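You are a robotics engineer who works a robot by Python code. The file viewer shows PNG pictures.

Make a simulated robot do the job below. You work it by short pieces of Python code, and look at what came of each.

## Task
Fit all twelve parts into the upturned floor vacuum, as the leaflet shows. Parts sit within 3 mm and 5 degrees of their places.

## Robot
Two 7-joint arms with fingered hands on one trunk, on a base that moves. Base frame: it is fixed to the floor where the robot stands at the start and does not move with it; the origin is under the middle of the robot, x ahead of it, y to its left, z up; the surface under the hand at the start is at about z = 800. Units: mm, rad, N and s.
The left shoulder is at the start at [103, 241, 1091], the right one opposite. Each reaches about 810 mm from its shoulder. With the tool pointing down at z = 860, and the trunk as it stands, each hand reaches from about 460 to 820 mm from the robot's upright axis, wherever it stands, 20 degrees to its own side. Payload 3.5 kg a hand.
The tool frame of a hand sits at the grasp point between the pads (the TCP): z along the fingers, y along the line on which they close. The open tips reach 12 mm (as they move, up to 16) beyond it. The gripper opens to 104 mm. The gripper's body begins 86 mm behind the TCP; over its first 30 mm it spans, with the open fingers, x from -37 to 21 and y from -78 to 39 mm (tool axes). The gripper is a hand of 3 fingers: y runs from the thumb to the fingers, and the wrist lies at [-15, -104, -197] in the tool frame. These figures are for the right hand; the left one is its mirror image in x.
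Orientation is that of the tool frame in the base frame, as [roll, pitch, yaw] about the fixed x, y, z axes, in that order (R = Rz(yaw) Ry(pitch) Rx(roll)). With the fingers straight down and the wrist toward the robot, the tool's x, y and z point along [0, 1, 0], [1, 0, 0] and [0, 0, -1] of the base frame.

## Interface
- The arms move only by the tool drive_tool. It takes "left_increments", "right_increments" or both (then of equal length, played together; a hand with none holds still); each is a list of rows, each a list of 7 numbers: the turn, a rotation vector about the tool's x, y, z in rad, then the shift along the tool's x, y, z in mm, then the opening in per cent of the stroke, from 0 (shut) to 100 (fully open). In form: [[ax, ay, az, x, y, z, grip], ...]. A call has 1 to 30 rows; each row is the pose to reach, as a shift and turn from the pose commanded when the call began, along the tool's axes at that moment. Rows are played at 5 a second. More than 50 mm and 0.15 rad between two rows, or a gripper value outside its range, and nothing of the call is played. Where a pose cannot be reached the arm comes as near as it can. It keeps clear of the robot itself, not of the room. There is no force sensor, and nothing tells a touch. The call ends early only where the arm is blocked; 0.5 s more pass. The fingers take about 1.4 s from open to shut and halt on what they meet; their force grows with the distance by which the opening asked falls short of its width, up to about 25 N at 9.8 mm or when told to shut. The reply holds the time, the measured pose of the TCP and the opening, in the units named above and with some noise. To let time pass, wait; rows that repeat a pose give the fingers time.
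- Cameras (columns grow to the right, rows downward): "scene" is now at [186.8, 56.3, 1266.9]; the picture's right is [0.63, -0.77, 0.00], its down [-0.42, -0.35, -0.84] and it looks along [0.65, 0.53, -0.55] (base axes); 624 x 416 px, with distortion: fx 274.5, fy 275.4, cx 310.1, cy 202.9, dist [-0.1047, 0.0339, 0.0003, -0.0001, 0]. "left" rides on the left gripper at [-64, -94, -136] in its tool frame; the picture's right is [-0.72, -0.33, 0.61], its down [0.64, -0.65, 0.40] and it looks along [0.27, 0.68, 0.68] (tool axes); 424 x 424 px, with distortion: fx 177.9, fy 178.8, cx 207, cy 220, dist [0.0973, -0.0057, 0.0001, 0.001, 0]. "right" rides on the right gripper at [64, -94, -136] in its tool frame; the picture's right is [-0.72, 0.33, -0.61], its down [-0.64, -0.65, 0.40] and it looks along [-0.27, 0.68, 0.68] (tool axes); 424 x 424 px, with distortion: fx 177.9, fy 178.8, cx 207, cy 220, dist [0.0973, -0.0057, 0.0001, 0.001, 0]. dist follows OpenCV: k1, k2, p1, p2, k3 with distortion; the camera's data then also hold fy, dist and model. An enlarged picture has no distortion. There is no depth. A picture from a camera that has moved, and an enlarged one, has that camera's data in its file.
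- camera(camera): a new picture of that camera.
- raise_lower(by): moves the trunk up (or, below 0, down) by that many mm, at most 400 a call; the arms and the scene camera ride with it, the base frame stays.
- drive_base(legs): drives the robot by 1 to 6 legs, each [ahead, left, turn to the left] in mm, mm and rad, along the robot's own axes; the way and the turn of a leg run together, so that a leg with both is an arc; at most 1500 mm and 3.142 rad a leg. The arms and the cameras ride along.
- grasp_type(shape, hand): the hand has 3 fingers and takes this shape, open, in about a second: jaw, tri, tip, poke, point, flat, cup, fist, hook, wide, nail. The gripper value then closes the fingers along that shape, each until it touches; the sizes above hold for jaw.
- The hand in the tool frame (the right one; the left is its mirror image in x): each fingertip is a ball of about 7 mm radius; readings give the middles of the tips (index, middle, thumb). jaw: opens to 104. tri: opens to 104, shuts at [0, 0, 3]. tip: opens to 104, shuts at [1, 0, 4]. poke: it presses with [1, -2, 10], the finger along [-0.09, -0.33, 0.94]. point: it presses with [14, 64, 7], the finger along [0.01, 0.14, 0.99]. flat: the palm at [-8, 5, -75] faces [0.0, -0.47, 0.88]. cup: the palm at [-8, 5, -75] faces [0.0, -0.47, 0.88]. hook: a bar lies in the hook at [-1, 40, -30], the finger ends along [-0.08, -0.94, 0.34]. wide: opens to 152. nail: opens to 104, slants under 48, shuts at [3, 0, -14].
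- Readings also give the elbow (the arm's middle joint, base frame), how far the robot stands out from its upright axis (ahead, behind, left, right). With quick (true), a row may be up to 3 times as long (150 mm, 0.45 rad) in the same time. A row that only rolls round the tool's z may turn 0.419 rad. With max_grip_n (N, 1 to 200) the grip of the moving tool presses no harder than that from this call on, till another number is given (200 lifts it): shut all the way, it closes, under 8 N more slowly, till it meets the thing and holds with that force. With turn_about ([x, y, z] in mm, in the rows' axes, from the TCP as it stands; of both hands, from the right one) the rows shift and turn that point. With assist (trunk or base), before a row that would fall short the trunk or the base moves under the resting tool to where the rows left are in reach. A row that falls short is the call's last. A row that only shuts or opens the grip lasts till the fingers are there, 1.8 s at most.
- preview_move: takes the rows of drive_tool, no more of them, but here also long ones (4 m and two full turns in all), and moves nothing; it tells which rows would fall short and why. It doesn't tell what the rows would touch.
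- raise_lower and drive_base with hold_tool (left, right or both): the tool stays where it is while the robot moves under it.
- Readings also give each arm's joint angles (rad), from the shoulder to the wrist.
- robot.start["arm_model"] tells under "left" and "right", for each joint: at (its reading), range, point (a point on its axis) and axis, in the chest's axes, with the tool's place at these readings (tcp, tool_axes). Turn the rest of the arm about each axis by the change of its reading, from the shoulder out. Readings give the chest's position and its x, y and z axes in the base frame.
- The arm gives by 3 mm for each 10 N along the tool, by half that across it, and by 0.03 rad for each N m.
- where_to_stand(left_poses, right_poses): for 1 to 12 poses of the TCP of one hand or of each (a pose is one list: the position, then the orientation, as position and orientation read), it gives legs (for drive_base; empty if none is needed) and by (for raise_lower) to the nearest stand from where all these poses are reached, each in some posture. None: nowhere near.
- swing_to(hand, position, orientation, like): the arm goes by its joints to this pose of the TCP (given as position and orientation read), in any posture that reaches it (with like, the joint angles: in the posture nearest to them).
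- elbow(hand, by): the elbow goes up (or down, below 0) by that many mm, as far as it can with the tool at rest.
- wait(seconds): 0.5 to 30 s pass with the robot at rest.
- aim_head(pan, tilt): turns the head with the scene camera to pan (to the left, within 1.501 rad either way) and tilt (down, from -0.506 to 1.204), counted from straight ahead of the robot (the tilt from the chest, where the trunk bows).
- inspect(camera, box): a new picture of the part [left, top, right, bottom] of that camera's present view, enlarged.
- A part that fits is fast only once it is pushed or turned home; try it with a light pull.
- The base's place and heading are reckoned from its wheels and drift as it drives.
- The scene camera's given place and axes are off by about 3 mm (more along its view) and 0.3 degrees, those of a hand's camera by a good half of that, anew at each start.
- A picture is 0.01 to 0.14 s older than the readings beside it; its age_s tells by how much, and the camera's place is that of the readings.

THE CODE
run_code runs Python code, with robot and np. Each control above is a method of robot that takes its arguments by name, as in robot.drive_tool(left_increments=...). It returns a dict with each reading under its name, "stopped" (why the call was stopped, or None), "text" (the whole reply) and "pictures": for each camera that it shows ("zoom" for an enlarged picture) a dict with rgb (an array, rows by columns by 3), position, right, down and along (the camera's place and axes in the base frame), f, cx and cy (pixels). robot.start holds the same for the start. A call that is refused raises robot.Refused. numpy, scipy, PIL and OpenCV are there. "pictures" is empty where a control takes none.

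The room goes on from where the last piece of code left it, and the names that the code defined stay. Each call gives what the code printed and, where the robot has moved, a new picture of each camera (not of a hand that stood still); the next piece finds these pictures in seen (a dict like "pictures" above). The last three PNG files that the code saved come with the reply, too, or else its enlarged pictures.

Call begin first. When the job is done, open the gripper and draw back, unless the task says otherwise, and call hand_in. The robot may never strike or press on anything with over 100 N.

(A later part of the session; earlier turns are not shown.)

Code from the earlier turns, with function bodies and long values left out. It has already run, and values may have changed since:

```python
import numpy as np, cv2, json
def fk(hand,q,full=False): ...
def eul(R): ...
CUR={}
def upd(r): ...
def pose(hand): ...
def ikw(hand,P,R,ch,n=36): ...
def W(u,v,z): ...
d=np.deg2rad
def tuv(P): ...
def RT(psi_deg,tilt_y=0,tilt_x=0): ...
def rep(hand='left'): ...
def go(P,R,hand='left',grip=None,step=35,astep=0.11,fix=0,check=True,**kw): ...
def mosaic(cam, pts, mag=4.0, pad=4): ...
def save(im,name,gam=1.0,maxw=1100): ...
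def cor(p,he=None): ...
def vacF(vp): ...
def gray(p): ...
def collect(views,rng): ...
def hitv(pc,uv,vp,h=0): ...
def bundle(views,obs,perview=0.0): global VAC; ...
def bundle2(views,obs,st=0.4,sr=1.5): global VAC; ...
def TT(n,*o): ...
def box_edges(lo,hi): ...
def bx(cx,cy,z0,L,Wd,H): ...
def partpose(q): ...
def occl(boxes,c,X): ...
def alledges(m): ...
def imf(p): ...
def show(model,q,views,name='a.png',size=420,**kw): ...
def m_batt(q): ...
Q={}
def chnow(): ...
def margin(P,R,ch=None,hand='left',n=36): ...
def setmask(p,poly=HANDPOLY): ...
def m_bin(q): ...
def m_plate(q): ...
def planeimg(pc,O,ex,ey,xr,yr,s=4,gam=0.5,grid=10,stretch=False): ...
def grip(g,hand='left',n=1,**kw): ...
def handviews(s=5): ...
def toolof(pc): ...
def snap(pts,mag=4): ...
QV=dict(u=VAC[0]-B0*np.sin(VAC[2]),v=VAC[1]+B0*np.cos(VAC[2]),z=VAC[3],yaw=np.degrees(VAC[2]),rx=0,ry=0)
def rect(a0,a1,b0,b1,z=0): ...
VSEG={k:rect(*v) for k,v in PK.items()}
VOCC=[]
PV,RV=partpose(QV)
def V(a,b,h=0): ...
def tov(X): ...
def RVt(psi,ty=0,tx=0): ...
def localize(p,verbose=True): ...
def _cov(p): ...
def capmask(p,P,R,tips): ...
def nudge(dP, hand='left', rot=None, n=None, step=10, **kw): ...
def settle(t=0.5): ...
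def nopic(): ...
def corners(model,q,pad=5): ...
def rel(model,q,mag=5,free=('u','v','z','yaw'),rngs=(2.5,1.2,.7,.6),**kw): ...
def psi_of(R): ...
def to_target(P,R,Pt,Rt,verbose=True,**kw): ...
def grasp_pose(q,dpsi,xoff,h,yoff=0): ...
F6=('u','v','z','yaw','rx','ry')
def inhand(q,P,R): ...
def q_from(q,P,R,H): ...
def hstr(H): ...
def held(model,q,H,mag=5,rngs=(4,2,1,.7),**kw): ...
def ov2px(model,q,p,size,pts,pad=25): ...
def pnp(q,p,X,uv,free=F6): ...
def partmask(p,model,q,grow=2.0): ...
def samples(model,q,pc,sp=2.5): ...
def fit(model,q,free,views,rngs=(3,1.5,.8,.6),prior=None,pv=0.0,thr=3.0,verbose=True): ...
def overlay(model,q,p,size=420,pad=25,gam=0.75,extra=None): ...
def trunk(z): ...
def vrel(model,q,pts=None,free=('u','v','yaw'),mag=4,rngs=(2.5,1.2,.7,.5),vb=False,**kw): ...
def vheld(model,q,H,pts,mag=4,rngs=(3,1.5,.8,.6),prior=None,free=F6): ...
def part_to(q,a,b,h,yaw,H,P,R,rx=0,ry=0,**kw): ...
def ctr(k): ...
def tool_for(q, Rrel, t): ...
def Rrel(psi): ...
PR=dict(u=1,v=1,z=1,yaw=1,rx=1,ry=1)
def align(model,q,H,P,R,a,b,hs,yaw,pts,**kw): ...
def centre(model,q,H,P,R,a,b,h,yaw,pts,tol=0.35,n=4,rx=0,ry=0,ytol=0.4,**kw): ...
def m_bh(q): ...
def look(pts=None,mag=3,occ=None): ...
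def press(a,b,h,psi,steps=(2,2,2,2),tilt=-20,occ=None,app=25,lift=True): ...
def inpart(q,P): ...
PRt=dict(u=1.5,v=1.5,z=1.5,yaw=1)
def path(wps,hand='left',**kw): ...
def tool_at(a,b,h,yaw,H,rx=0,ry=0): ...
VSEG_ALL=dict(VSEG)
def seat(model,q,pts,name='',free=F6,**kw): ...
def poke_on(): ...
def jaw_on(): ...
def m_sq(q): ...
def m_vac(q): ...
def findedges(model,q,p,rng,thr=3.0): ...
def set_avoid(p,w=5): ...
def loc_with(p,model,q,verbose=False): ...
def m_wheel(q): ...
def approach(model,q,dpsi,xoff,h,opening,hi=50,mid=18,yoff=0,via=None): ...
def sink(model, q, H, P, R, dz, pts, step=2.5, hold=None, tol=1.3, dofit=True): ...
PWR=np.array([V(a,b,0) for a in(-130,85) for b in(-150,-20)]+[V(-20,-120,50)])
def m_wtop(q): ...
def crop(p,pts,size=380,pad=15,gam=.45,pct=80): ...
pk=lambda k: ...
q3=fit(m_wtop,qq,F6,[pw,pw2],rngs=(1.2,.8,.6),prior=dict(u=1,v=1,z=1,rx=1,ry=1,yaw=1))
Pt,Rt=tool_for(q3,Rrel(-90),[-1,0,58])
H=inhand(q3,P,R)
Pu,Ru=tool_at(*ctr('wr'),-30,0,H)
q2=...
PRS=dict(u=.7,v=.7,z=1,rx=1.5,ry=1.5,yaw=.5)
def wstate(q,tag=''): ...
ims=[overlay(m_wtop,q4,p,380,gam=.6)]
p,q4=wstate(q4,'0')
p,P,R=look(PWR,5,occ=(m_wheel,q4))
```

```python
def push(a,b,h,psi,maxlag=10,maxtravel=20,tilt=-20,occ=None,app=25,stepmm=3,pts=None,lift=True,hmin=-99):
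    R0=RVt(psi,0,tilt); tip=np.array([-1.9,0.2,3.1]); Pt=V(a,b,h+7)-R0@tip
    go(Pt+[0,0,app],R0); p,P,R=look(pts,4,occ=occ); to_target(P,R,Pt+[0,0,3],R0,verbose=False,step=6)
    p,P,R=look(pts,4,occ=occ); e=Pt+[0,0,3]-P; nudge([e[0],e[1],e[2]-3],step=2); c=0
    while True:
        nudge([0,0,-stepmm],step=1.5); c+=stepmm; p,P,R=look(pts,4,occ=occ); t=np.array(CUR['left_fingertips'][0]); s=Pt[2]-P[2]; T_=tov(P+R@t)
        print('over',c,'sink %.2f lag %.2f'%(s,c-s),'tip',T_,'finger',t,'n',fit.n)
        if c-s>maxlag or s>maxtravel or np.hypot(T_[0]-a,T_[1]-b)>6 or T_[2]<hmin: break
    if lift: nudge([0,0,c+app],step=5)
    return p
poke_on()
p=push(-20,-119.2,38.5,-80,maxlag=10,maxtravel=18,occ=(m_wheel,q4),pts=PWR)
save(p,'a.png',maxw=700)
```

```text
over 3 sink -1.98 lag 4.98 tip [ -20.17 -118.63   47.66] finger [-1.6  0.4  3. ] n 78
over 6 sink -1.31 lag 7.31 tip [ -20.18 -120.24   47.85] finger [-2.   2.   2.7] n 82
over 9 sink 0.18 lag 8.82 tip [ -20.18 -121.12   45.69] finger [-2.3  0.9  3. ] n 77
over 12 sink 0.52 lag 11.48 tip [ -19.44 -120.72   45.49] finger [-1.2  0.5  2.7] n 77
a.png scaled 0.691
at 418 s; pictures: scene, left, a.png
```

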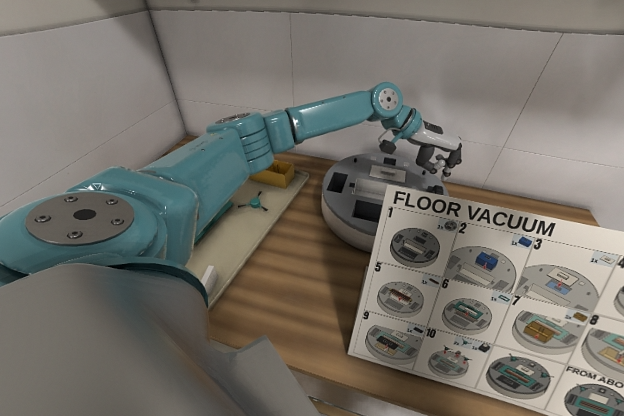

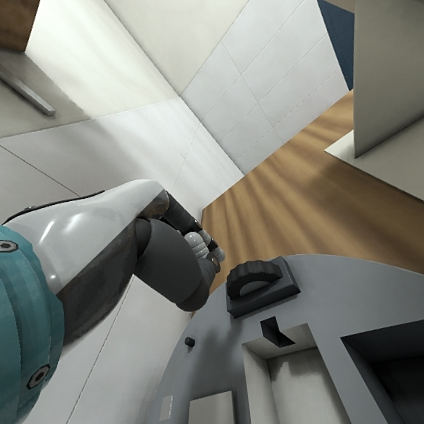

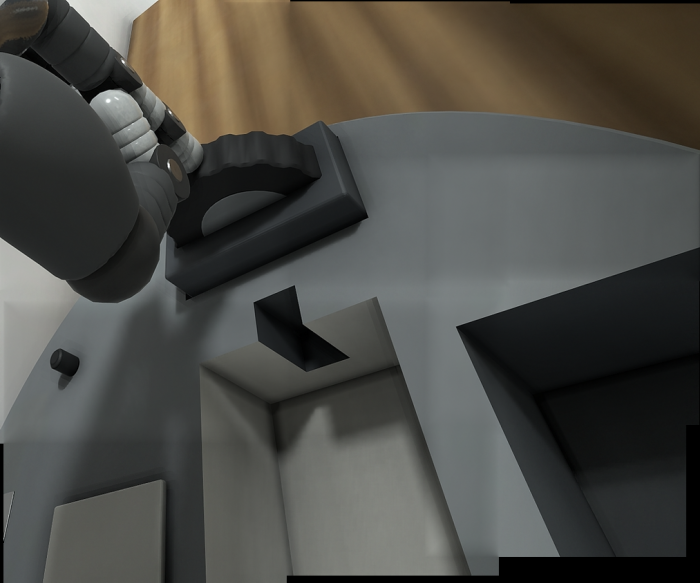

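```python
go(V(-20,-60,130),RVt(-70)); jaw_on()
print(margin(*grasp_pose(Q['w1'],-90,1,58)))
go(W(660,330,1000),RT(-35),step=40)
p,q2,P,R=approach(m_wheel,Q['w1'],-90,1.0,58,32,hi=60)
show(m_wheel,q2,[p],size=500,pad=50)
```

```text
(np.float64(0.58), [-0.5, 1.98, -1.76, 1.69, 1.68, 1.43, 0.56], [507.0, 382.0, 1225.0])
Traceback (most recent call last):
  File "code92", line 5, in <module>
    p,q2,P,R=approach(m_wheel,Q['w1'],-90,1.0,58,32,hi=60)
             ~~~~~~~~^^^^^^^^^^^^^^^^^^^^^^^^^^^^^^^^^^^^^
  File "code75", line 26, in approach
    go(Pt,Rt); rep()
    ~~^^^^^^^
  File "code19", line 37, in go
    if 'every row is in reach' not in t: raise RuntimeError(t)
                                         ^^^^^^^^^^^^^^^^^^^^^
RuntimeError: left hand would fall short: row 6, 7, 8 (row 6: joint 2, 6 at its end (1 is at the shoulder); short by 12.0 mm and 0.017 rad; another posture of the arm reaches the last pose; with assist the robot looks for a place from which the rows are in reach)
left fingertips at the last pose, as now bent (base frame): [[363.0, 645.0, 917.0], [362.0, 662.0, 917.0], [317.0, 648.0, 918.0]]
at 425 s; pictures: scene, left
```

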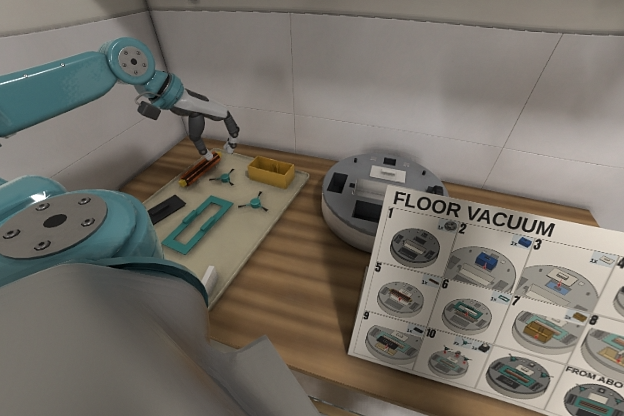

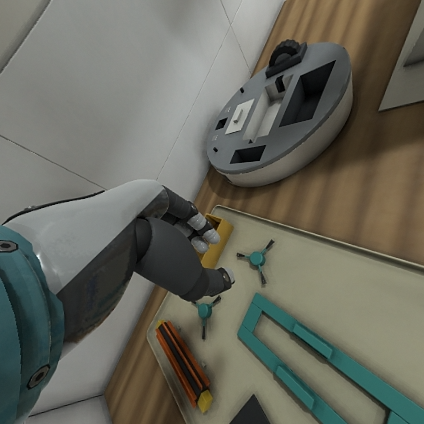

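```python
rep()
def sols(P,R,ch=None,n=36,mn=0.1):
    return [(round(m,2),q.round(2).tolist(),tuv(e).round().tolist()) for m,q,e in ikw('left',P,R,ch or chnow(),n) if m>mn and q[5]<0]
Pt,Rt=grasp_pose(Q['w1'],-90,1,58+60)
for s in sols(Pt,Rt): print(s)
print('now');
for s in sols(*pose('left'),n=24): print(s)
nopic()
```

```text
left uvz [ 662.74  331.67 1002.9 ] psi -35.3 zaxis [0.0, 0.001, -1.0] open 31.3 elbow [ 315.  478. 1176.] q [1.646, 2.208, -1.374, 1.969, 1.847, -1.033, -0.297] leaf {'wrist': 440, 'cam': 357, 'hand': 360, 'forearm': 440} stop None
(np.float64(0.2), [2.1, 1.11, 1.5, 1.74, -1.28, -1.81, -2.46], [544.0, 351.0, 1191.0])
(np.float64(0.11), [-1.05, 2.04, -1.64, 1.74, -1.28, -1.81, -2.46], [544.0, 351.0, 1191.0])
(np.float64(0.22), [-0.57, 0.47, 1.86, 1.74, 1.3, -1.79, -0.73], [242.0, 406.0, 967.0])
(np.float64(0.36), [-0.71, 0.43, 1.8, 1.74, 1.42, -1.65, -0.7], [216.0, 414.0, 989.0])
(np.float64(0.31), [-0.84, 0.41, 1.73, 1.74, 1.52, -1.51, -0.69], [194.0, 422.0, 1015.0])
(np.float64(0.17), [-0.98, 0.39, 1.67, 1.74, 1.63, -1.38, -0.69], [177.0, 428.0, 1045.0])
(np.float64(0.14), [0.62, 2.42, -2.06, 1.74, -2.31, -0.77, -2.22], [336.0, 412.0, 1335.0])
(np.float64(0.2), [0.47, 2.36, -2.07, 1.74, -2.13, -0.88, -2.33], [371.0, 404.0, 1335.0])
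(np.float64(0.26), [0.31, 2.3, -2.07, 1.74, -1.97, -1.0, -2.41], [404.0, 395.0, 1330.0])
(np.float64(0.32), [0.13, 2.24, -2.06, 1.74, -1.84, -1.13, -2.47], [437.0, 387.0, 1319.0])
(np.float64(0.38), [-0.06, 2.18, -2.02, 1.74, -1.72, -1.26, -2.5], [466.0, 378.0, 1302.0])
(np.float64(0.44), [-0.27, 2.13, -1.96, 1.74, -1.61, -1.4, -2.51], [493.0, 370.0, 1280.0])
(np.float64(0.33), [2.64, 1.06, 1.26, 1.74, -1.5, -1.54, -2.51], [515.0, 363.0, 1253.0])
(np.float64(0.47), [-0.51, 2.09, -1.88, 1.74, -1.5, -1.54, -2.51], [515.0, 363.0, 1253.0])
(np.float64(0.33), [2.38, 1.09, 1.37, 1.74, -1.4, -1.67, -2.49], [532.0, 357.0, 1223.0])
(np.float64(0.33), [-0.77, 2.05, -1.77, 1.74, -1.4, -1.67, -2.49], [532.0, 357.0, 1223.0])
now
(np.float64(0.27), [2.7, 0.36, 1.77, 1.97, -1.74, -1.19, -2.29], [511.0, 194.0, 1369.0])
(np.float64(0.49), [2.48, 0.33, 1.69, 1.97, -1.6, -1.41, -2.31], [543.0, 162.0, 1333.0])
(np.float64(0.37), [2.26, 0.31, 1.6, 1.97, -1.47, -1.64, -2.3], [570.0, 138.0, 1287.0])
(np.float64(0.15), [2.04, 0.32, 1.52, 1.97, -1.33, -1.86, -2.26], [590.0, 126.0, 1233.0])
(np.float64(0.11), [-0.13, 0.88, 1.27, 1.97, 1.3, -1.89, -0.29], [406.0, 406.0, 986.0])
(np.float64(0.33), [-0.47, 0.94, 1.38, 1.97, 1.45, -1.67, -0.25], [373.0, 439.0, 1023.0])
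(np.float64(0.29), [2.67, 2.2, -1.76, 1.97, 1.45, -1.67, -0.25], [373.0, 439.0, 1023.0])
(np.float64(0.32), [-0.83, 0.96, 1.51, 1.97, 1.58, -1.45, -0.23], [346.0, 462.0, 1069.0])
(np.float64(0.39), [2.31, 2.18, -1.63, 1.97, 1.58, -1.45, -0.23], [346.0, 462.0, 1069.0])
(np.float64(0.38), [1.95, 2.18, -1.48, 1.97, 1.72, -1.22, -0.25], [326.0, 474.0, 1123.0])
(np.float64(0.35), [1.59, 2.21, -1.35, 1.97, 1.88, -1.01, -0.31], [316.0, 475.0, 1181.0])
(np.float64(0.29), [1.27, 2.27, -1.25, 1.97, 2.08, -0.8, -0.42], [315.0, 463.0, 1239.0])
(np.float64(0.22), [0.97, 2.34, -1.19, 1.97, 2.37, -0.62, -0.63], [324.0, 441.0, 1292.0])
at 425 s; pictures: n.png
```

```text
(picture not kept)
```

```python
def simswing(q0,q1):
    C,Rch=chnow(); out=[]
    for t in np.linspace(0,1,11):
        P,R,pts,_=fk('left',np.array(q0)*(1-t)+np.array(q1)*t,True); out.append(np.r_[tuv(C+Rch@P),tuv(C+Rch@pts[5]),tuv(C+Rch@pts[3])])
    out=np.array(out); print('min',out.min(0).round(),'\nmax',out.max(0).round()); return out
def swing(P,R,like,sim=True):
    s=ikw('left',P,R,chnow(),72); q1=min(s,key=lambda x:np.linalg.norm(x[1]-np.array(like)))[1]
    o=simswing(CUR['left_joint angles'],q1)
    assert o[:,2].min()>935 and o[:,1].max()<620 and o[:,4].max()<640 and o[:,0].max()<900
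    r=upd(robot.swing_to(hand='left',position=list(map(float,P)),orientation=eul(R),like=list(map(float,q1)))); rep(); return r
Pn,Rn=W(640,400,1000),RT(-20)
swing(Pn,Rn,[-0.6,0.9,1.5,1.9,1.4,-1.6,-0.2])
p,q2,P,R=approach(m_wheel,Q['w1'],-90,1.0,58,32,hi=60)
show(m_wheel,q2,[p],size=500,pad=50)
```

```text
min [ 640.  125. 1000.  547.  206. 1193.  317.  404. 1022.] 
max [ 719.  400. 1071.  656.  450. 1275.  496.  475. 1214.]
left uvz [ 640.04  400.   1000.  ] psi -20.2 zaxis [0.002, -0.004, -1.0] open 31.2 elbow [ 329.  446. 1019.] q [-0.6, 0.827, 1.566, 1.953, 1.379, -1.662, -0.188] leaf {'wrist': 485, 'cam': 397, 'hand': 422, 'forearm': 480} stop None
left uvz [496.36 542.53 921.6 ] psi -12.1 zaxis [-0.002, -0.001, -1.0] open 31.2 elbow [219. 411. 982.] q [-0.675, 0.436, 1.812, 1.738, 1.393, -1.682, -0.705] leaf {'wrist': 621, 'cam': 538, 'hand': 557, 'forearm': 504} stop None
u=497.93(0.14) v=545.47(0.07) z=805.20(0.41) yaw=77.77(0.14) | n 107 mad 0.03 
move [  0.32   0.95 -39.56] rot deg [-0.07 -0.32 -0.07]
u=497.65(0.18) v=544.72(0.07) z=805.95(0.47) yaw=77.78(0.16) | n 103 mad 0.03 
move [ -0.57  -0.04 -19.82] rot deg [-0.17  0.14 -0.11]
u=497.00(0.23) v=544.15(0.07) z=805.28(0.59) yaw=77.63(0.18) | n 98 mad 0.03 
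tcp in part [-1.47  0.31 59.54] dpsi -89.81 31.2 [[-5.2, 22.5, 4.0], [11.5, 24.0, 4.4], [-0.6, -24.5, 3.1]]
left uvz [496.43 542.82 864.3 ] psi -12.0 zaxis [0.002, 0.003, -1.0] open 31.2 elbow [215. 392. 955.] q [-0.606, 0.363, 1.707, 1.702, 1.326, -1.585, -0.812] leaf {'wrist': 613, 'cam': 530, 'hand': 558, 'forearm': 482} stop None
at 436 s; pictures: scene, left, a.png
```

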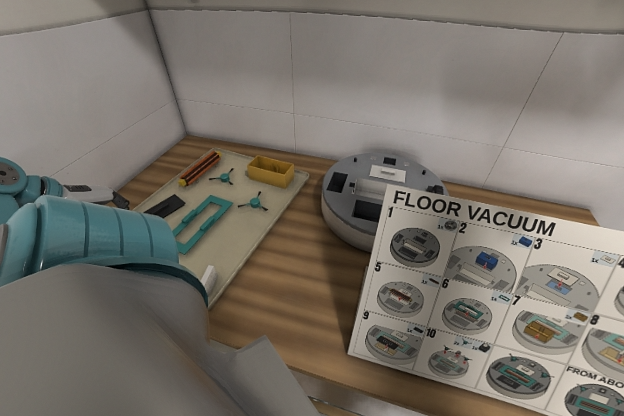

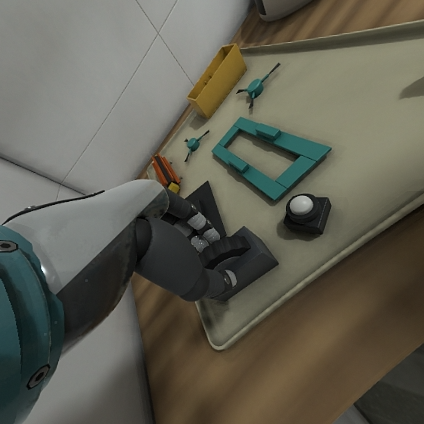

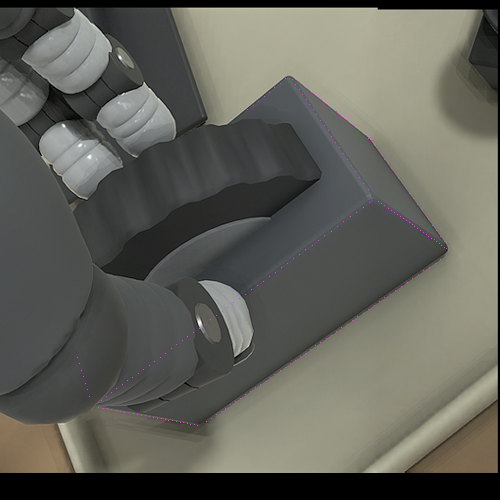

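```python
nudge([0,0,-1.2]); grip(9); p,q2,P,R=rel(m_wheel,q2,prior=PRt); H=inhand(q2,P,R); print(hstr(H),CUR['left_opening'])
nudge([0,0,30],step=6); p,q2,H=held(m_wheel,q2,H,rngs=(3,1.5,.7))
assert abs(H[0][2]-58.5)<3
P0,R0=pose('left'); Pe,Re=tool_at(*ctr('wl'),22,0,H)
path([(np.r_[P0[:2],975],R0,20),(W(660,330,985),RT(-45),25)]); rep()
settle(); P,R=pose('left'); ms=mosaic('scene',corners(m_wheel,q_from(q2,P,R,H),25),6); save(ms,'b.png',gam=.6,maxw=600)
path([(Pe+[0,0,23],Re,25),(Pe,Re,10)]); rep()
PWL=np.array([V(a,b,0) for a in(-130,85) for b in(10,150)]+[V(-20,120,95)])
p,q2,H,P,R=vheld(m_wheel,q2,H,PWL,prior=PR)
show(m_wheel,q2,[p],size=600,pad=80,extra=(m_vac,QV))
```

```text
u=497.90(0.21) v=544.84(0.07) z=804.79(0.54) yaw=75.46(0.17) | n 104 mad 0.03 
[ 0.41 -0.38 59.02] [-179.81   -0.26    2.42] 13.2
u=496.75(0.18) v=544.07(0.10) z=832.20(0.44) yaw=75.41(0.23) rx=1.09(0.34) ry=0.73(0.30) | n 103 mad 0.04 
in hand [ 0.12 -1.02 59.28] [-178.82   -0.93    2.47] 12.6 [[-6.3, 12.3, 4.7], [11.2, 14.2, 4.0], [-0.7, -14.3, 3.0]]
left uvz [659.42 328.52 988.4 ] psi -45.1 zaxis [-0.005, -0.0, -1.0] open 12.3 elbow [ 360.  452. 1045.] q [-0.658, 0.96, 1.41, 1.908, 1.607, -1.553, -0.426] leaf {'wrist': 445, 'cam': 370, 'hand': 359, 'forearm': 444} stop None
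b.png scaled 0.923
left uvz [797.86  99.74 953.6 ] psi -87.0 zaxis [0.016, -0.025, -1.0] open 12.2 elbow [ 558.  331. 1195.] q [-0.901, 1.941, 0.848, 1.258, 2.44, -1.038, -1.192] leaf {'wrist': 328, 'cam': 256, 'hand': 267, 'forearm': 317} stop None
part abh [-20.2  121.33  21.19] yaw -0.17 rx 0.32 ry 0.11 n 337 102 mad 0.03 | tcp [-21.15 120.27  80.93] | H [-0.03 -2.55 59.71] [-178.26   -1.16    2.66] open 12.2
at 448 s; pictures: scene, left, b.png, a.png
```

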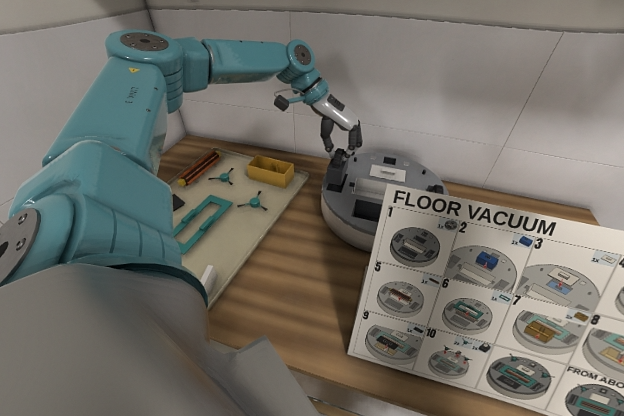

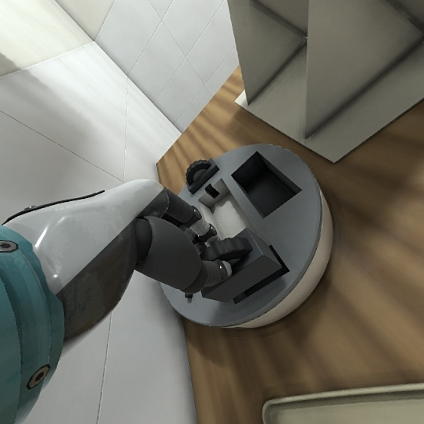

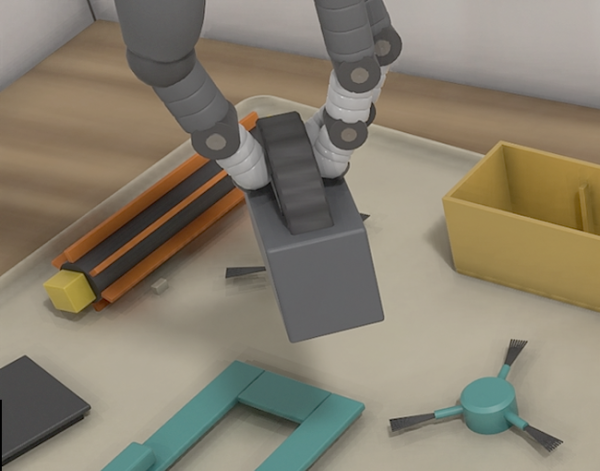

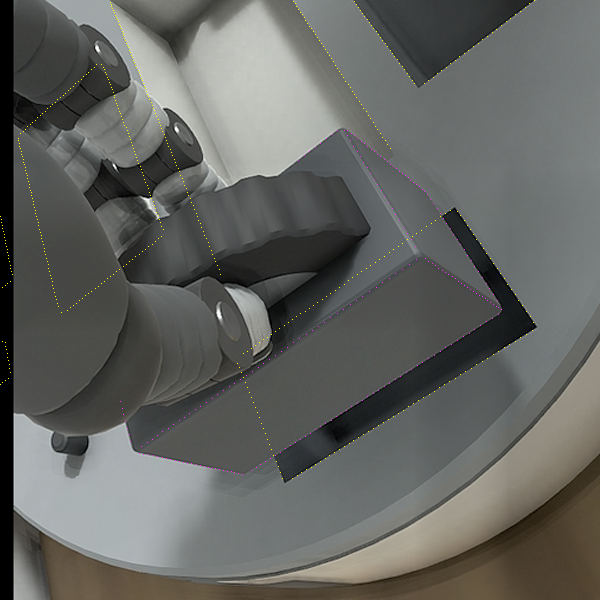

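```python
VSEG.pop('wr',None); VOCC.append(bx(-20,-119.4,0,79,37,14)); VOCC.append(bx(-20,-119.4,0,66,18,41))
p,q2,H,P,R,ok=centre(m_wheel,q2,H,P,R,*ctr('wl'),5,0,PWL,n=4,mag=4)
print(ok)
hold=tov(P)[:2]+(np.array(ctr('wl'))-tov(partpose(q2)[0])[:2])
if ok:
  for dz in(3.5,4.5,5,5,5):
    p,q2,P,R,ok=sink(m_wheel,q2,H,P,R,dz,PWL,hold=(hold+tov(P)[:2])/2,step=2,tol=2)
    if not ok: break
show(m_wheel,q2,[p],size=500,pad=60)
```

```text
part abh [-22.24 121.09   5.78] yaw 0.06 rx 0.54 ry 0.64 n 201 84 mad 0.02 | tcp [-22.49 119.96  65.68] | H [-0.71 -2.59 59.86] [-178.09   -1.67    2.43] open 12.1
part abh [-19.83 121.23   5.16] yaw 2.03 rx 1.36 ry -0.71 n 242 92 mad 0.07 | tcp [-21.71 118.85  65.27] | H [ 0.23 -4.5  60.02] [-176.55   -0.98    0.51] open 11.9
part abh [-19.76 118.91   4.13] yaw 0.86 rx -0.06 ry 0.18 n 205 102 mad 0.03 | tcp [-20.69 118.55  64.37] | H [-0.16 -4.13 60.1 ] [-176.45   -1.21   -0.18] open 11.3
part abh [-19.2  117.56   4.19] yaw -0.98 rx -1.16 ry -0.13 n 235 102 mad 0.03 | tcp [-20.61 118.48  64.8 ] | H [ 0.38 -2.91 60.56] [-177.56   -0.89    0.86] open 10.7
False
at 453 s; pictures: scene, left, a.png
```

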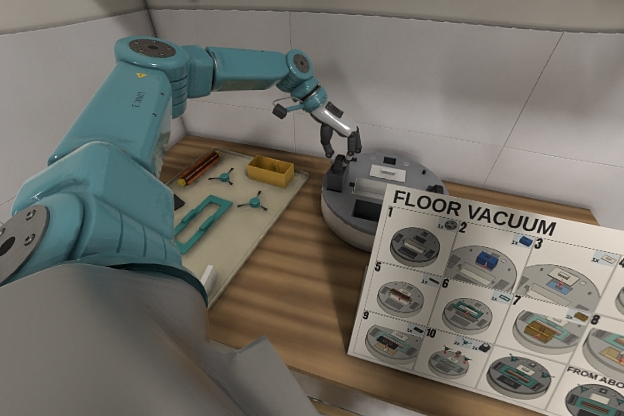

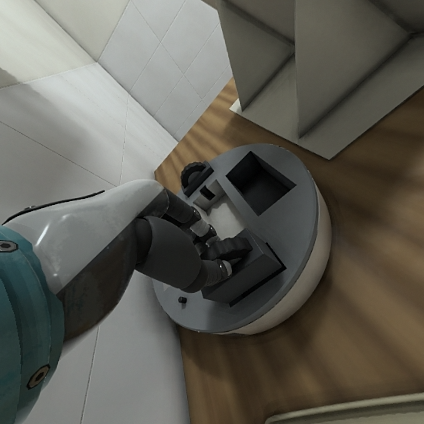

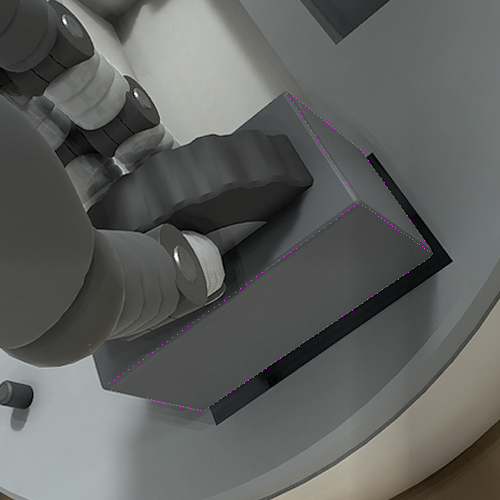

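```python
p,q2,H,P,R,ok=centre(m_wheel,q2,H,P,R,*ctr('wl'),2.8,0,PWL,n=4,mag=4,tol=0.55,ytol=0.6)
print(ok,CUR['left_fingertips'])
hold=tov(P)[:2]+(np.array(ctr('wl'))-tov(partpose(q2)[0])[:2])
if ok:
  for dz in(6,5,5,5):
    p,q2,P,R,ok=sink(m_wheel,q2,H,P,R,dz,PWL,hold=(hold+tov(P)[:2])/2,step=2,tol=2)
    if not ok: break
show(m_wheel,q2,[p],size=500,pad=60)
```

```text
part abh [-19.83 118.46   2.93] yaw -1.23 rx -1.69 ry -1.00 n 196 102 mad 0.03 | tcp [-22.38 119.58  63.9 ] | H [ 1.25 -1.5  61.  ] [-179.25   -0.28    1.66] open 11.7
part abh [-20.23 120.63   2.72] yaw 0.22 rx 0.81 ry 0.30 n 204 73 mad 0.04 | tcp [-20.98 118.17  64.  ] | H [ 0.61 -3.24 61.24] [-178.44   -0.53    1.69] open 10.9
part abh [-21.01 118.87   2.94] yaw -0.91 rx -0.14 ry 0.44 n 201 84 mad 0.03 | tcp [-21.6  117.82  64.54] | H [ 0.35 -2.33 61.57] [-178.94   -0.75    2.8 ] open 9.9
part abh [-19.77 119.41   2.34] yaw 1.03 rx 0.87 ry 0.52 n 217 103 mad 0.04 | tcp [-20.7  117.8   64.09] | H [-0.02 -3.27 61.69] [-177.56   -1.5     1.36] open 11.5
False [[-5.7, 12.5, 3.9], [10.7, 13.8, 3.5], [-1.7, -14.5, 3.7]]
at 458 s; pictures: scene, a.png
```

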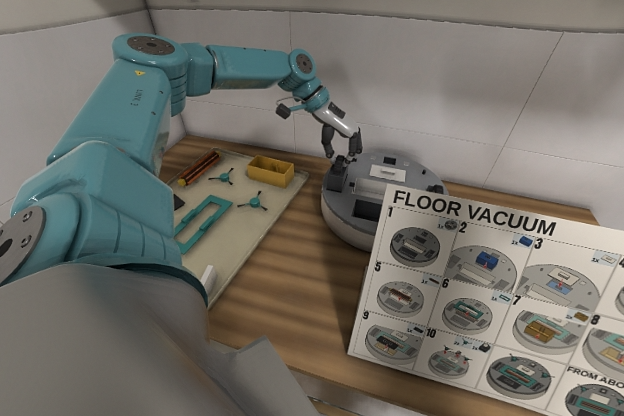

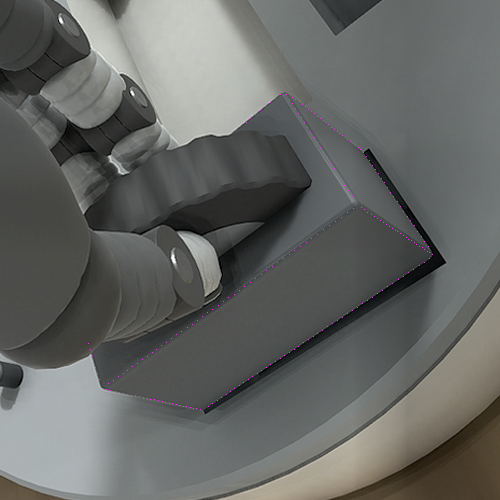

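```python
nudge([0,0,-1.5],rot=[0,0,d(-0.6)]); 
for dz in(5,6,6):
    settle(); P=toolof(cor(snap(PWL[:1],3)))[0] if False else P
    p,q2,P,R,ok=sink(m_wheel,q2,H,P,R,dz,PWL,step=2,tol=2.2)
    if not ok: break
show(m_wheel,q2,[p],size=500,pad=60)
```

```text
tcp [-20.79 118.84  57.04] lag -2.05 part [-20.06 121.01  -4.69] n 204 | fit [-20.06 120.55  -5.17] yaw -0.07 rx 1.31 ry 0.85 n 41 open 9.3
tcp [-21.31 118.63  51.79] lag 0.75 part [-20.61 120.76  -9.95] n 201 | fit [-20.41 120.1   -9.53] yaw 0.87 rx 1.66 ry 1.09 n 34 open 11.1
tcp [-20.64 118.16  45.34] lag -0.45 part [-19.92 120.32 -16.4 ] n 208 | fit [-19.99 120.11 -16.99] yaw -0.19 rx 1.38 ry 0.66 n 30 open 9.5
at 465 s; pictures: scene, left, a.png
```

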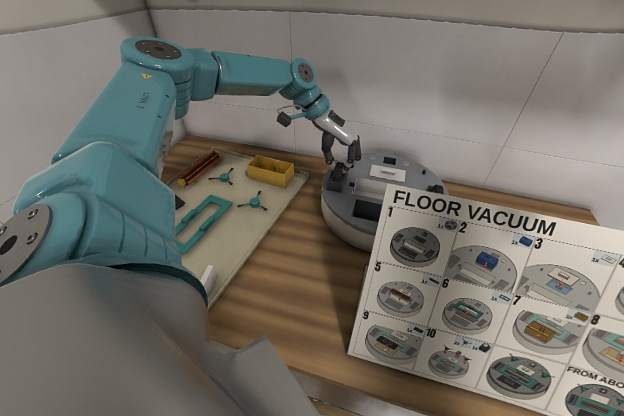

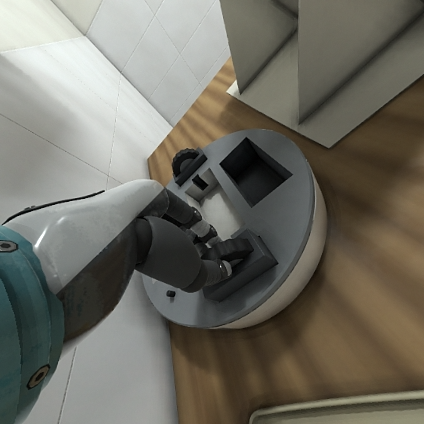

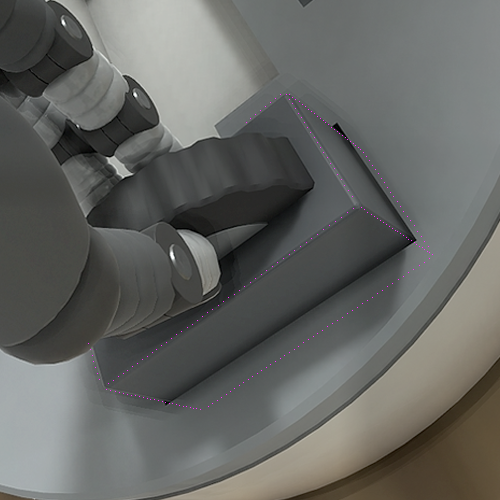

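```python
PWL=np.array([V(a,b,0) for a in(-130,85) for b in(10,150)]+[V(-20,120,65)])
tot=0; z0=P[2]
for i in range(7):
    p,q2,P,R,ok=sink(m_wheel,q2,H,P,R,4,PWL,step=2,tol=9,dofit=i<4); tot+=4
    print('total lag',round(tot-(z0-P[2]),2))
    if tot-(z0-P[2])>2.2: break
i1=overlay(m_wheel,q2,p,500,pad=60,gam=.6)
nudge([0,0,2]); grip(30); settle(1); nudge([0,0,30]); grip(60); go(V(-10,130,90),RVt(-80))
p,P,R=look(PWL,5,occ=(m_wheel,q2))
save(np.hstack([i1,overlay(m_wheel,q2,p,500,pad=60,gam=.6)]),'a.png')
```

```text
tcp [-21.44 117.86  41.77] lag 0.43 part [-20.73 120.02 -19.97] n 196 | fit [-20.5  119.94 -20.49] yaw 0.02 rx 1.36 ry 0.80 n 26 open 10.2
total lag 0.43
tcp [-20.43 117.02  39.89] lag 2.12 part [-19.76 119.06 -21.85] n 202 | fit [-19.96 119.04 -22.19] yaw 0.24 rx 1.31 ry 0.63 n 28 open 11.6
total lag 2.56
at 475 s; pictures: scene, left, a.png
```

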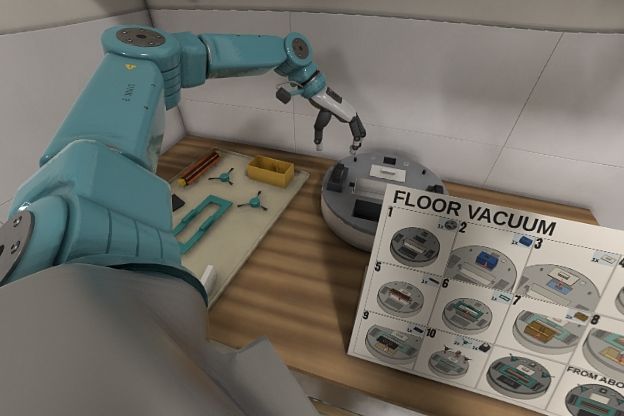

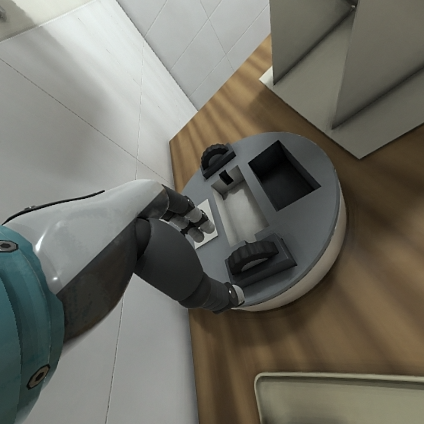

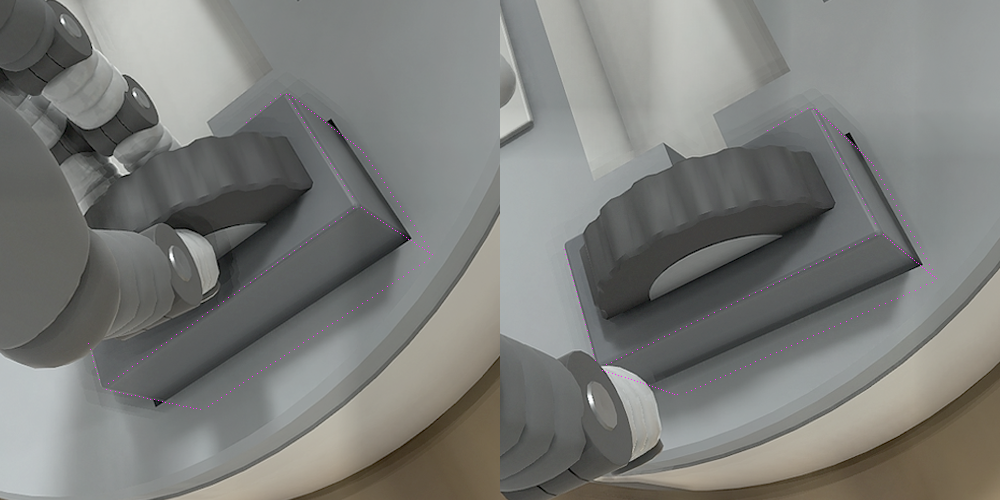

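```python
qL=dict(q2); poke_on()
p=push(-20,119.0,48.5,-60,maxlag=11,maxtravel=26,occ=(m_wheel,qL),pts=PWL)
save(p,'a.png',maxw=700); rep()
```

```text
over 3 sink 1.68 lag 1.32 tip [-19.3  117.52  54.54] finger [-2.2  1.5  2.8] n 406
over 6 sink 6.45 lag -0.45 tip [-19.6  119.71  49.63] finger [-2.1 -0.3  2.3] n 408
over 9 sink 7.36 lag 1.64 tip [-17.95 115.83  48.91] finger [-2.5  3.   3.3] n 403
over 12 sink 8.57 lag 3.43 tip [-17.6  116.82  47.04] finger [-2.   2.4  3.8] n 405
over 15 sink 9.70 lag 5.30 tip [-18.32 117.57  46.92] finger [-2.1  1.   2.2] n 405
over 18 sink 10.06 lag 7.94 tip [-17.98 117.35  46.57] finger [-2.1  1.   2.2] n 403
over 21 sink 15.93 lag 5.07 tip [-19.99 119.32  39.88] finger [-3.  -1.9  2. ] n 402
over 24 sink 19.51 lag 4.49 tip [-24.96 124.54  36.3 ] finger [-4.3 -9.2 -0.7] n 387
a.png scaled 0.743
left uvz [801.29  99.03 954.2 ] psi -59.8 zaxis [0.177, -0.293, -0.94] open 0.0 elbow [ 499.  403. 1150.] q [-0.724, 1.604, 0.735, 1.648, 2.189, -0.522, -0.745] leaf {'wrist': 306, 'cam': 220, 'hand': 263, 'forearm': 306} stop None
at 495 s; pictures: scene, left, a.png
```

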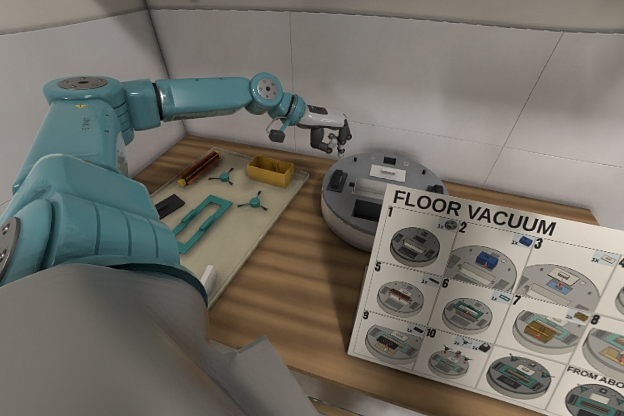

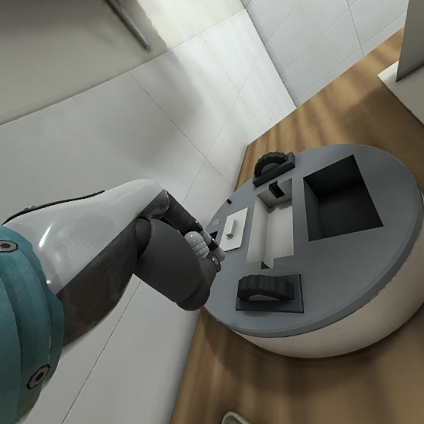

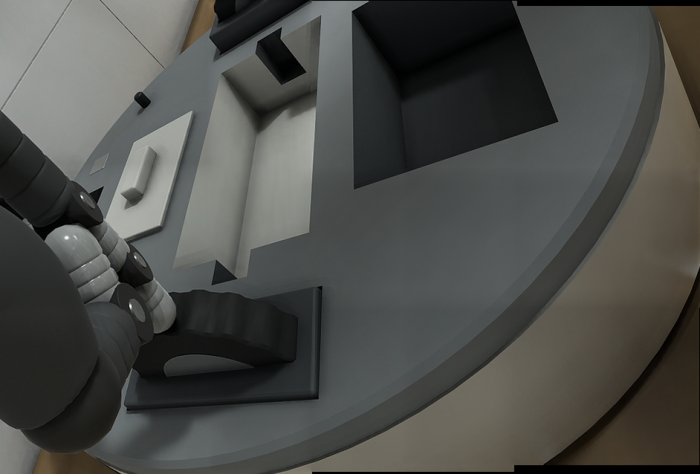

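```python
qL=dict(qL,z=QV['z']-39,rx=0,ry=0)
p=push(-20,119.4,32,-25,tilt=-23,maxlag=9,maxtravel=9,occ=(m_wheel,qL),pts=PWL,stepmm=2.5)
go(V(-10,130,90),RVt(-70)); p,P,R=look(PWL,5,occ=(m_wheel,qL)); rep()
show(m_wheel,dict(qL,u=tuv(V(*ctr('wl')))[0],v=tuv(V(*ctr('wl')))[1],z=QV['z']-44,yaw=QV['yaw']),[p],size=600,pad=40,gam=.6)
```

```text
over 2.5 sink 2.61 lag -0.11 tip [-20.29 118.99  36.45] finger [-2.1  1.3  3.5] n 270
over 5.0 sink 3.58 lag 1.42 tip [-20.2  118.77  35.48] finger [-2.1  1.3  3.5] n 268
over 7.5 sink 4.16 lag 3.34 tip [-20.29 118.28  34.91] finger [-2.1  1.3  3.5] n 284
over 10.0 sink 4.66 lag 5.34 tip [-21.12 117.81  34.18] finger [-2.3 -0.2  3.1] n 292
over 12.5 sink 6.12 lag 6.38 tip [-19.09 116.39  33.2 ] finger [-2.3  1.9  3.5] n 263
over 15.0 sink 9.24 lag 5.76 tip [-20.61 117.95  29.52] finger [-2.  -0.2  3.2] n 316
left uvz [808.78 108.53 961.8 ] psi -69.7 zaxis [-0.004, -0.006, -1.0] open 0.0 elbow [ 544.  351. 1201.] q [-0.766, 1.894, 0.752, 1.363, 2.262, -0.901, -0.805] leaf {'wrist': 322, 'cam': 237, 'hand': 274, 'forearm': 318} stop None
at 512 s; pictures: scene, left, a.png
```

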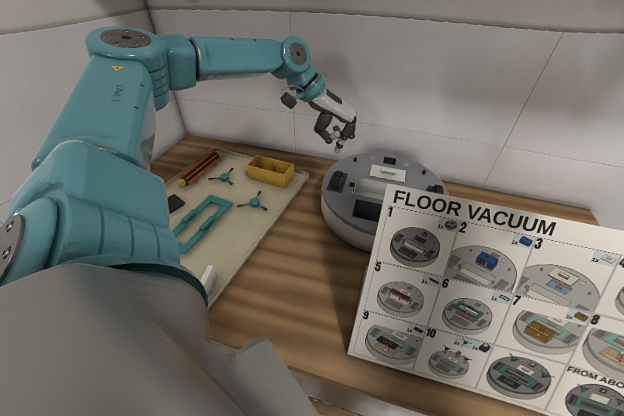

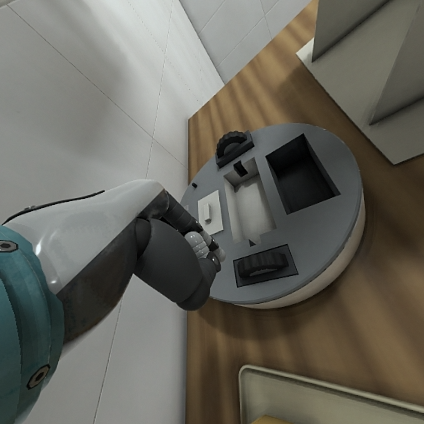

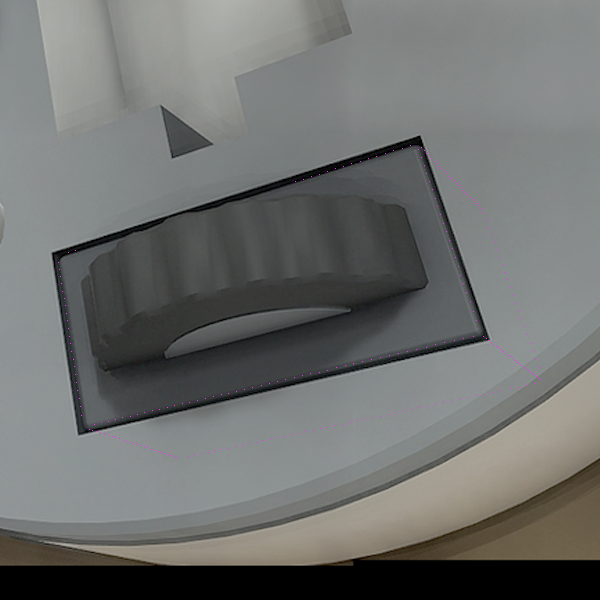

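```python
qL=dict(qL,u=tuv(V(*ctr('wl')))[0],v=tuv(V(*ctr('wl')))[1],z=QV['z']-44,yaw=QV['yaw'])
p=push(-20,119.4,25,-25,tilt=-23,maxlag=7.5,maxtravel=6,occ=(m_wheel,qL),pts=PWL,stepmm=3)
VSEG.pop('wl',None); VOCC.append(bx(-20,119.4,0,66,18,27))
go(V(-20,0,100),RVt(-60,0,-10))
PWR=np.array([V(a,b,0) for a in(-130,85) for b in(-150,10)]+[V(-20,-120,50)])
p=push(-20,-119.4,39.5,-75,tilt=-22,maxlag=12.5,maxtravel=18,occ=(m_wheel,q4),pts=PWR,stepmm=3); rep()
save(p,'a.png',maxw=600)
```

```text
over 3 sink 1.20 lag 1.80 tip [-19.09 118.83  31.12] finger [-1.6  1.3  3.2] n 280
over 6 sink 1.55 lag 4.45 tip [-18.98 118.63  30.79] finger [-1.6  1.3  3.2] n 306
over 9 sink 2.32 lag 6.68 tip [-19.38 118.23  29.92] finger [-1.7  0.1  2.8] n 313
over 12 sink 2.27 lag 9.73 tip [-19.06 118.04  29.76] finger [-1.7  0.7  3.3] n 305
over 3 sink -15.56 lag 18.56 tip [ -22.38 -117.75   61.23] finger [-2.3 -1.   3.5] n 88
left uvz [ 800.15 -139.8   963.8 ] psi -74.1 zaxis [0.102, -0.347, -0.932] open 0.0 elbow [ 598.  229. 1200.] q [-1.093, 2.297, 0.923, 1.344, 2.758, -0.351, -1.026] leaf {'wrist': 199, 'cam': 121, 'hand': 196, 'forearm': 186} stop None
a.png scaled 0.751
at 532 s; pictures: scene, left, a.png
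```

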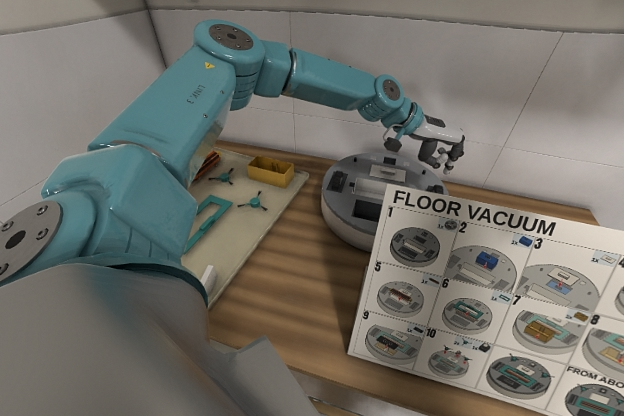

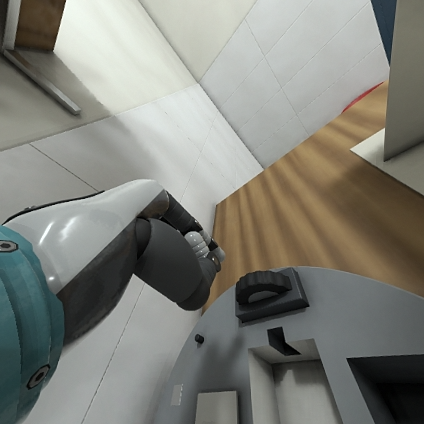

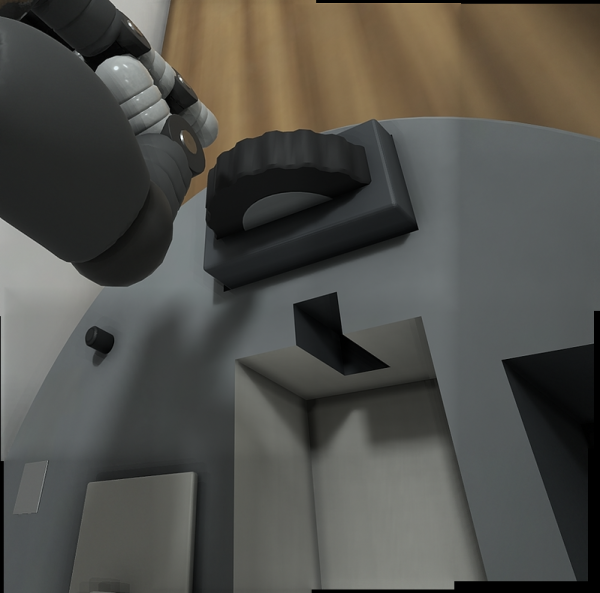

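```python
go(V(-20,0,120),RVt(-50)); go(W(740,260,1010),RT(-35)); rep()
swing(W(760,200,1010),RT(-40),[1.5,1.3,-1.2,1.7,1.4,-1.2,0.2])
go(V(-20,-60,110),RVt(-65,0,-10)); rep()
p=push(-20,-119.4,39.5,-75,tilt=-22,maxlag=12.5,maxtravel=18,occ=(m_wheel,q4),pts=PWR,stepmm=3); rep()
save(p,'a.png',maxw=600)
```

```text
left uvz [ 740.21  257.25 1010.  ] psi -35.3 zaxis [0.004, 0.001, -1.0] open 0.0 elbow [ 409.  423. 1287.] q [0.656, 2.138, -0.794, 1.841, 2.197, -0.602, -0.298] leaf {'wrist': 382, 'cam': 289, 'hand': 319, 'forearm': 382} stop None
min [ 737.  200.  997.  663.  279. 1193.  410.  422. 1169.] 
max [ 760.  260. 1011.  690.  334. 1208.  459.  445. 1288.]
left uvz [ 759.78  200.1  1010.4 ] psi -39.8 zaxis [0.001, -0.002, -1.0] open 0.0 elbow [ 458.  430. 1170.] q [1.316, 1.73, -1.014, 1.803, 1.672, -1.037, -0.007] leaf {'wrist': 345, 'cam': 250, 'hand': 283, 'forearm': 345} stop None
left uvz [798.87 -79.65 981.1 ] psi -64.5 zaxis [0.075, -0.15, -0.986] open 0.0 elbow [ 586.  266. 1103.] q [1.405, 0.969, -1.035, 1.47, 1.45, -0.99, -0.133] leaf {'wrist': 209, 'cam': 118, 'hand': 194, 'forearm': 195} stop None
over 3 sink 0.55 lag 2.45 tip [ -20.47 -120.8    45.12] finger [-2.3 -1.   3.5] n 35
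over 6 sink 0.71 lag 5.29 tip [ -21.11 -118.04   44.96] finger [-2.3 -1.   3.5] n 90
over 9 sink 1.59 lag 7.41 tip [ -19.65 -119.66   44.24] finger [-2.2 -0.6  3.5] n 88
over 12 sink 1.96 lag 10.04 tip [ -18.96 -121.54   45.72] finger [-2.5  3.   3. ] n 90
over 15 sink 6.26 lag 8.74 tip [ -17.88 -122.5    39.34] finger [-1.9  1.7  4.7] n 88
over 18 sink 9.92 lag 8.08 tip [ -16.99 -121.51   37.94] finger [-1.1  2.   2.4] n 89
over 21 sink 11.37 lag 9.63 tip [ -19.77 -121.82   35.52] finger [-5.3  0.3  2.7] n 89
over 24 sink 13.53 lag 10.47 tip [ -19.12 -121.63   33.78] finger [-1.8 -1.3  1.6] n 86
over 27 sink 15.68 lag 11.32 tip [ -18.21 -123.25   30.42] finger [-2.  -0.4  3.3] n 84
over 30 sink 16.38 lag 13.62 tip [ -17.71 -123.06   29.72] finger [-2.  -0.4  3.3] n 86
left uvz [ 806.23 -140.69  946.7 ] psi -75.0 zaxis [0.097, -0.362, -0.927] open 0.0 elbow [ 587.  237. 1064.] q [1.281, 0.841, -0.986, 1.292, 1.698, -0.757, -0.569] leaf {'wrist': 204, 'cam': 132, 'hand': 203, 'forearm': 175} stop None
a.png scaled 0.629
at 562 s; pictures: scene, left, a.png
```

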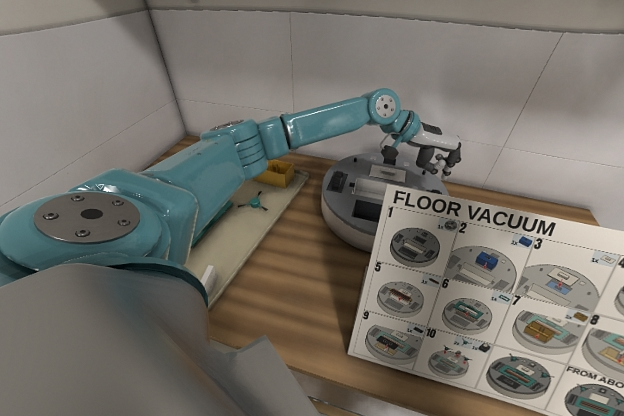

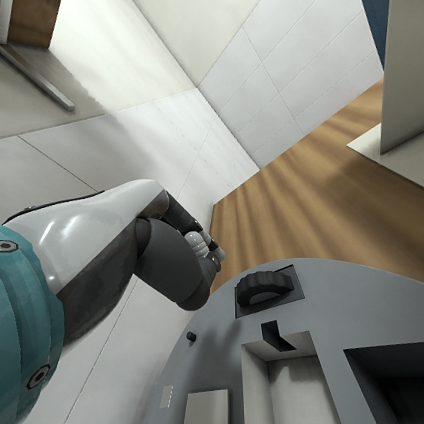

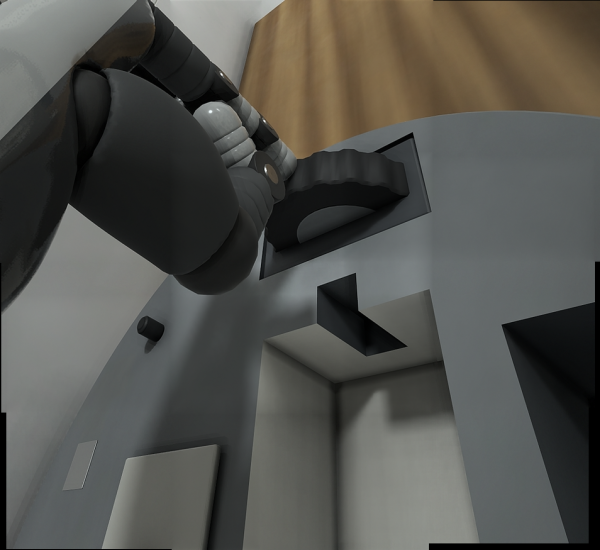

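```python
VSEG['wl']=VSEG_ALL['wl'];VSEG['wr']=VSEG_ALL['wr']
VOCC[:]=[bx(54.05,0.2,2.3,11.4,35.3,9)]+[bx(-20,s*119.4,-1,L,18,Hh) for s in(1,-1) for L,Hh in((67,9),(58,18),(40,27))]
go(V(-20,-60,120),RVt(-60)); jaw_on(); grip(100)
go(W(760,300,1000),RT(-20))
RP=np.array([W(u,v,z) for u in(700,915) for v in(490,590) for z in(804,845)])
go(W(800,450,940),RT(55)); settle(); rep(); R1_=snap(RP,5); save(R1_,'a.png',maxw=900)
go(W(730,520,915),RT(5)); settle(); rep(); R2_=snap(RP,5); save(R2_,'b.png',maxw=900)
```

```text
left uvz [800.01 451.3  941.4 ] psi 54.8 zaxis [-0.001, 0.006, -1.0] open 98.6 elbow [ 454.  435. 1167.] q [1.285, 1.737, -1.251, 1.459, 1.014, -1.3, 1.407] leaf {'wrist': 422, 'cam': 414, 'hand': 422, 'forearm': 419} stop None
left uvz [729.28 517.61 914.9 ] psi 4.9 zaxis [0.002, -0.002, -1.0] open 98.6 elbow [ 358.  471. 1178.] q [1.47, 2.082, -1.627, 1.419, 1.77, -0.653, -0.021] leaf {'wrist': 542, 'cam': 464, 'hand': 541, 'forearm': 525} stop None
at 573 s; pictures: scene, left, a.png, b.png
```

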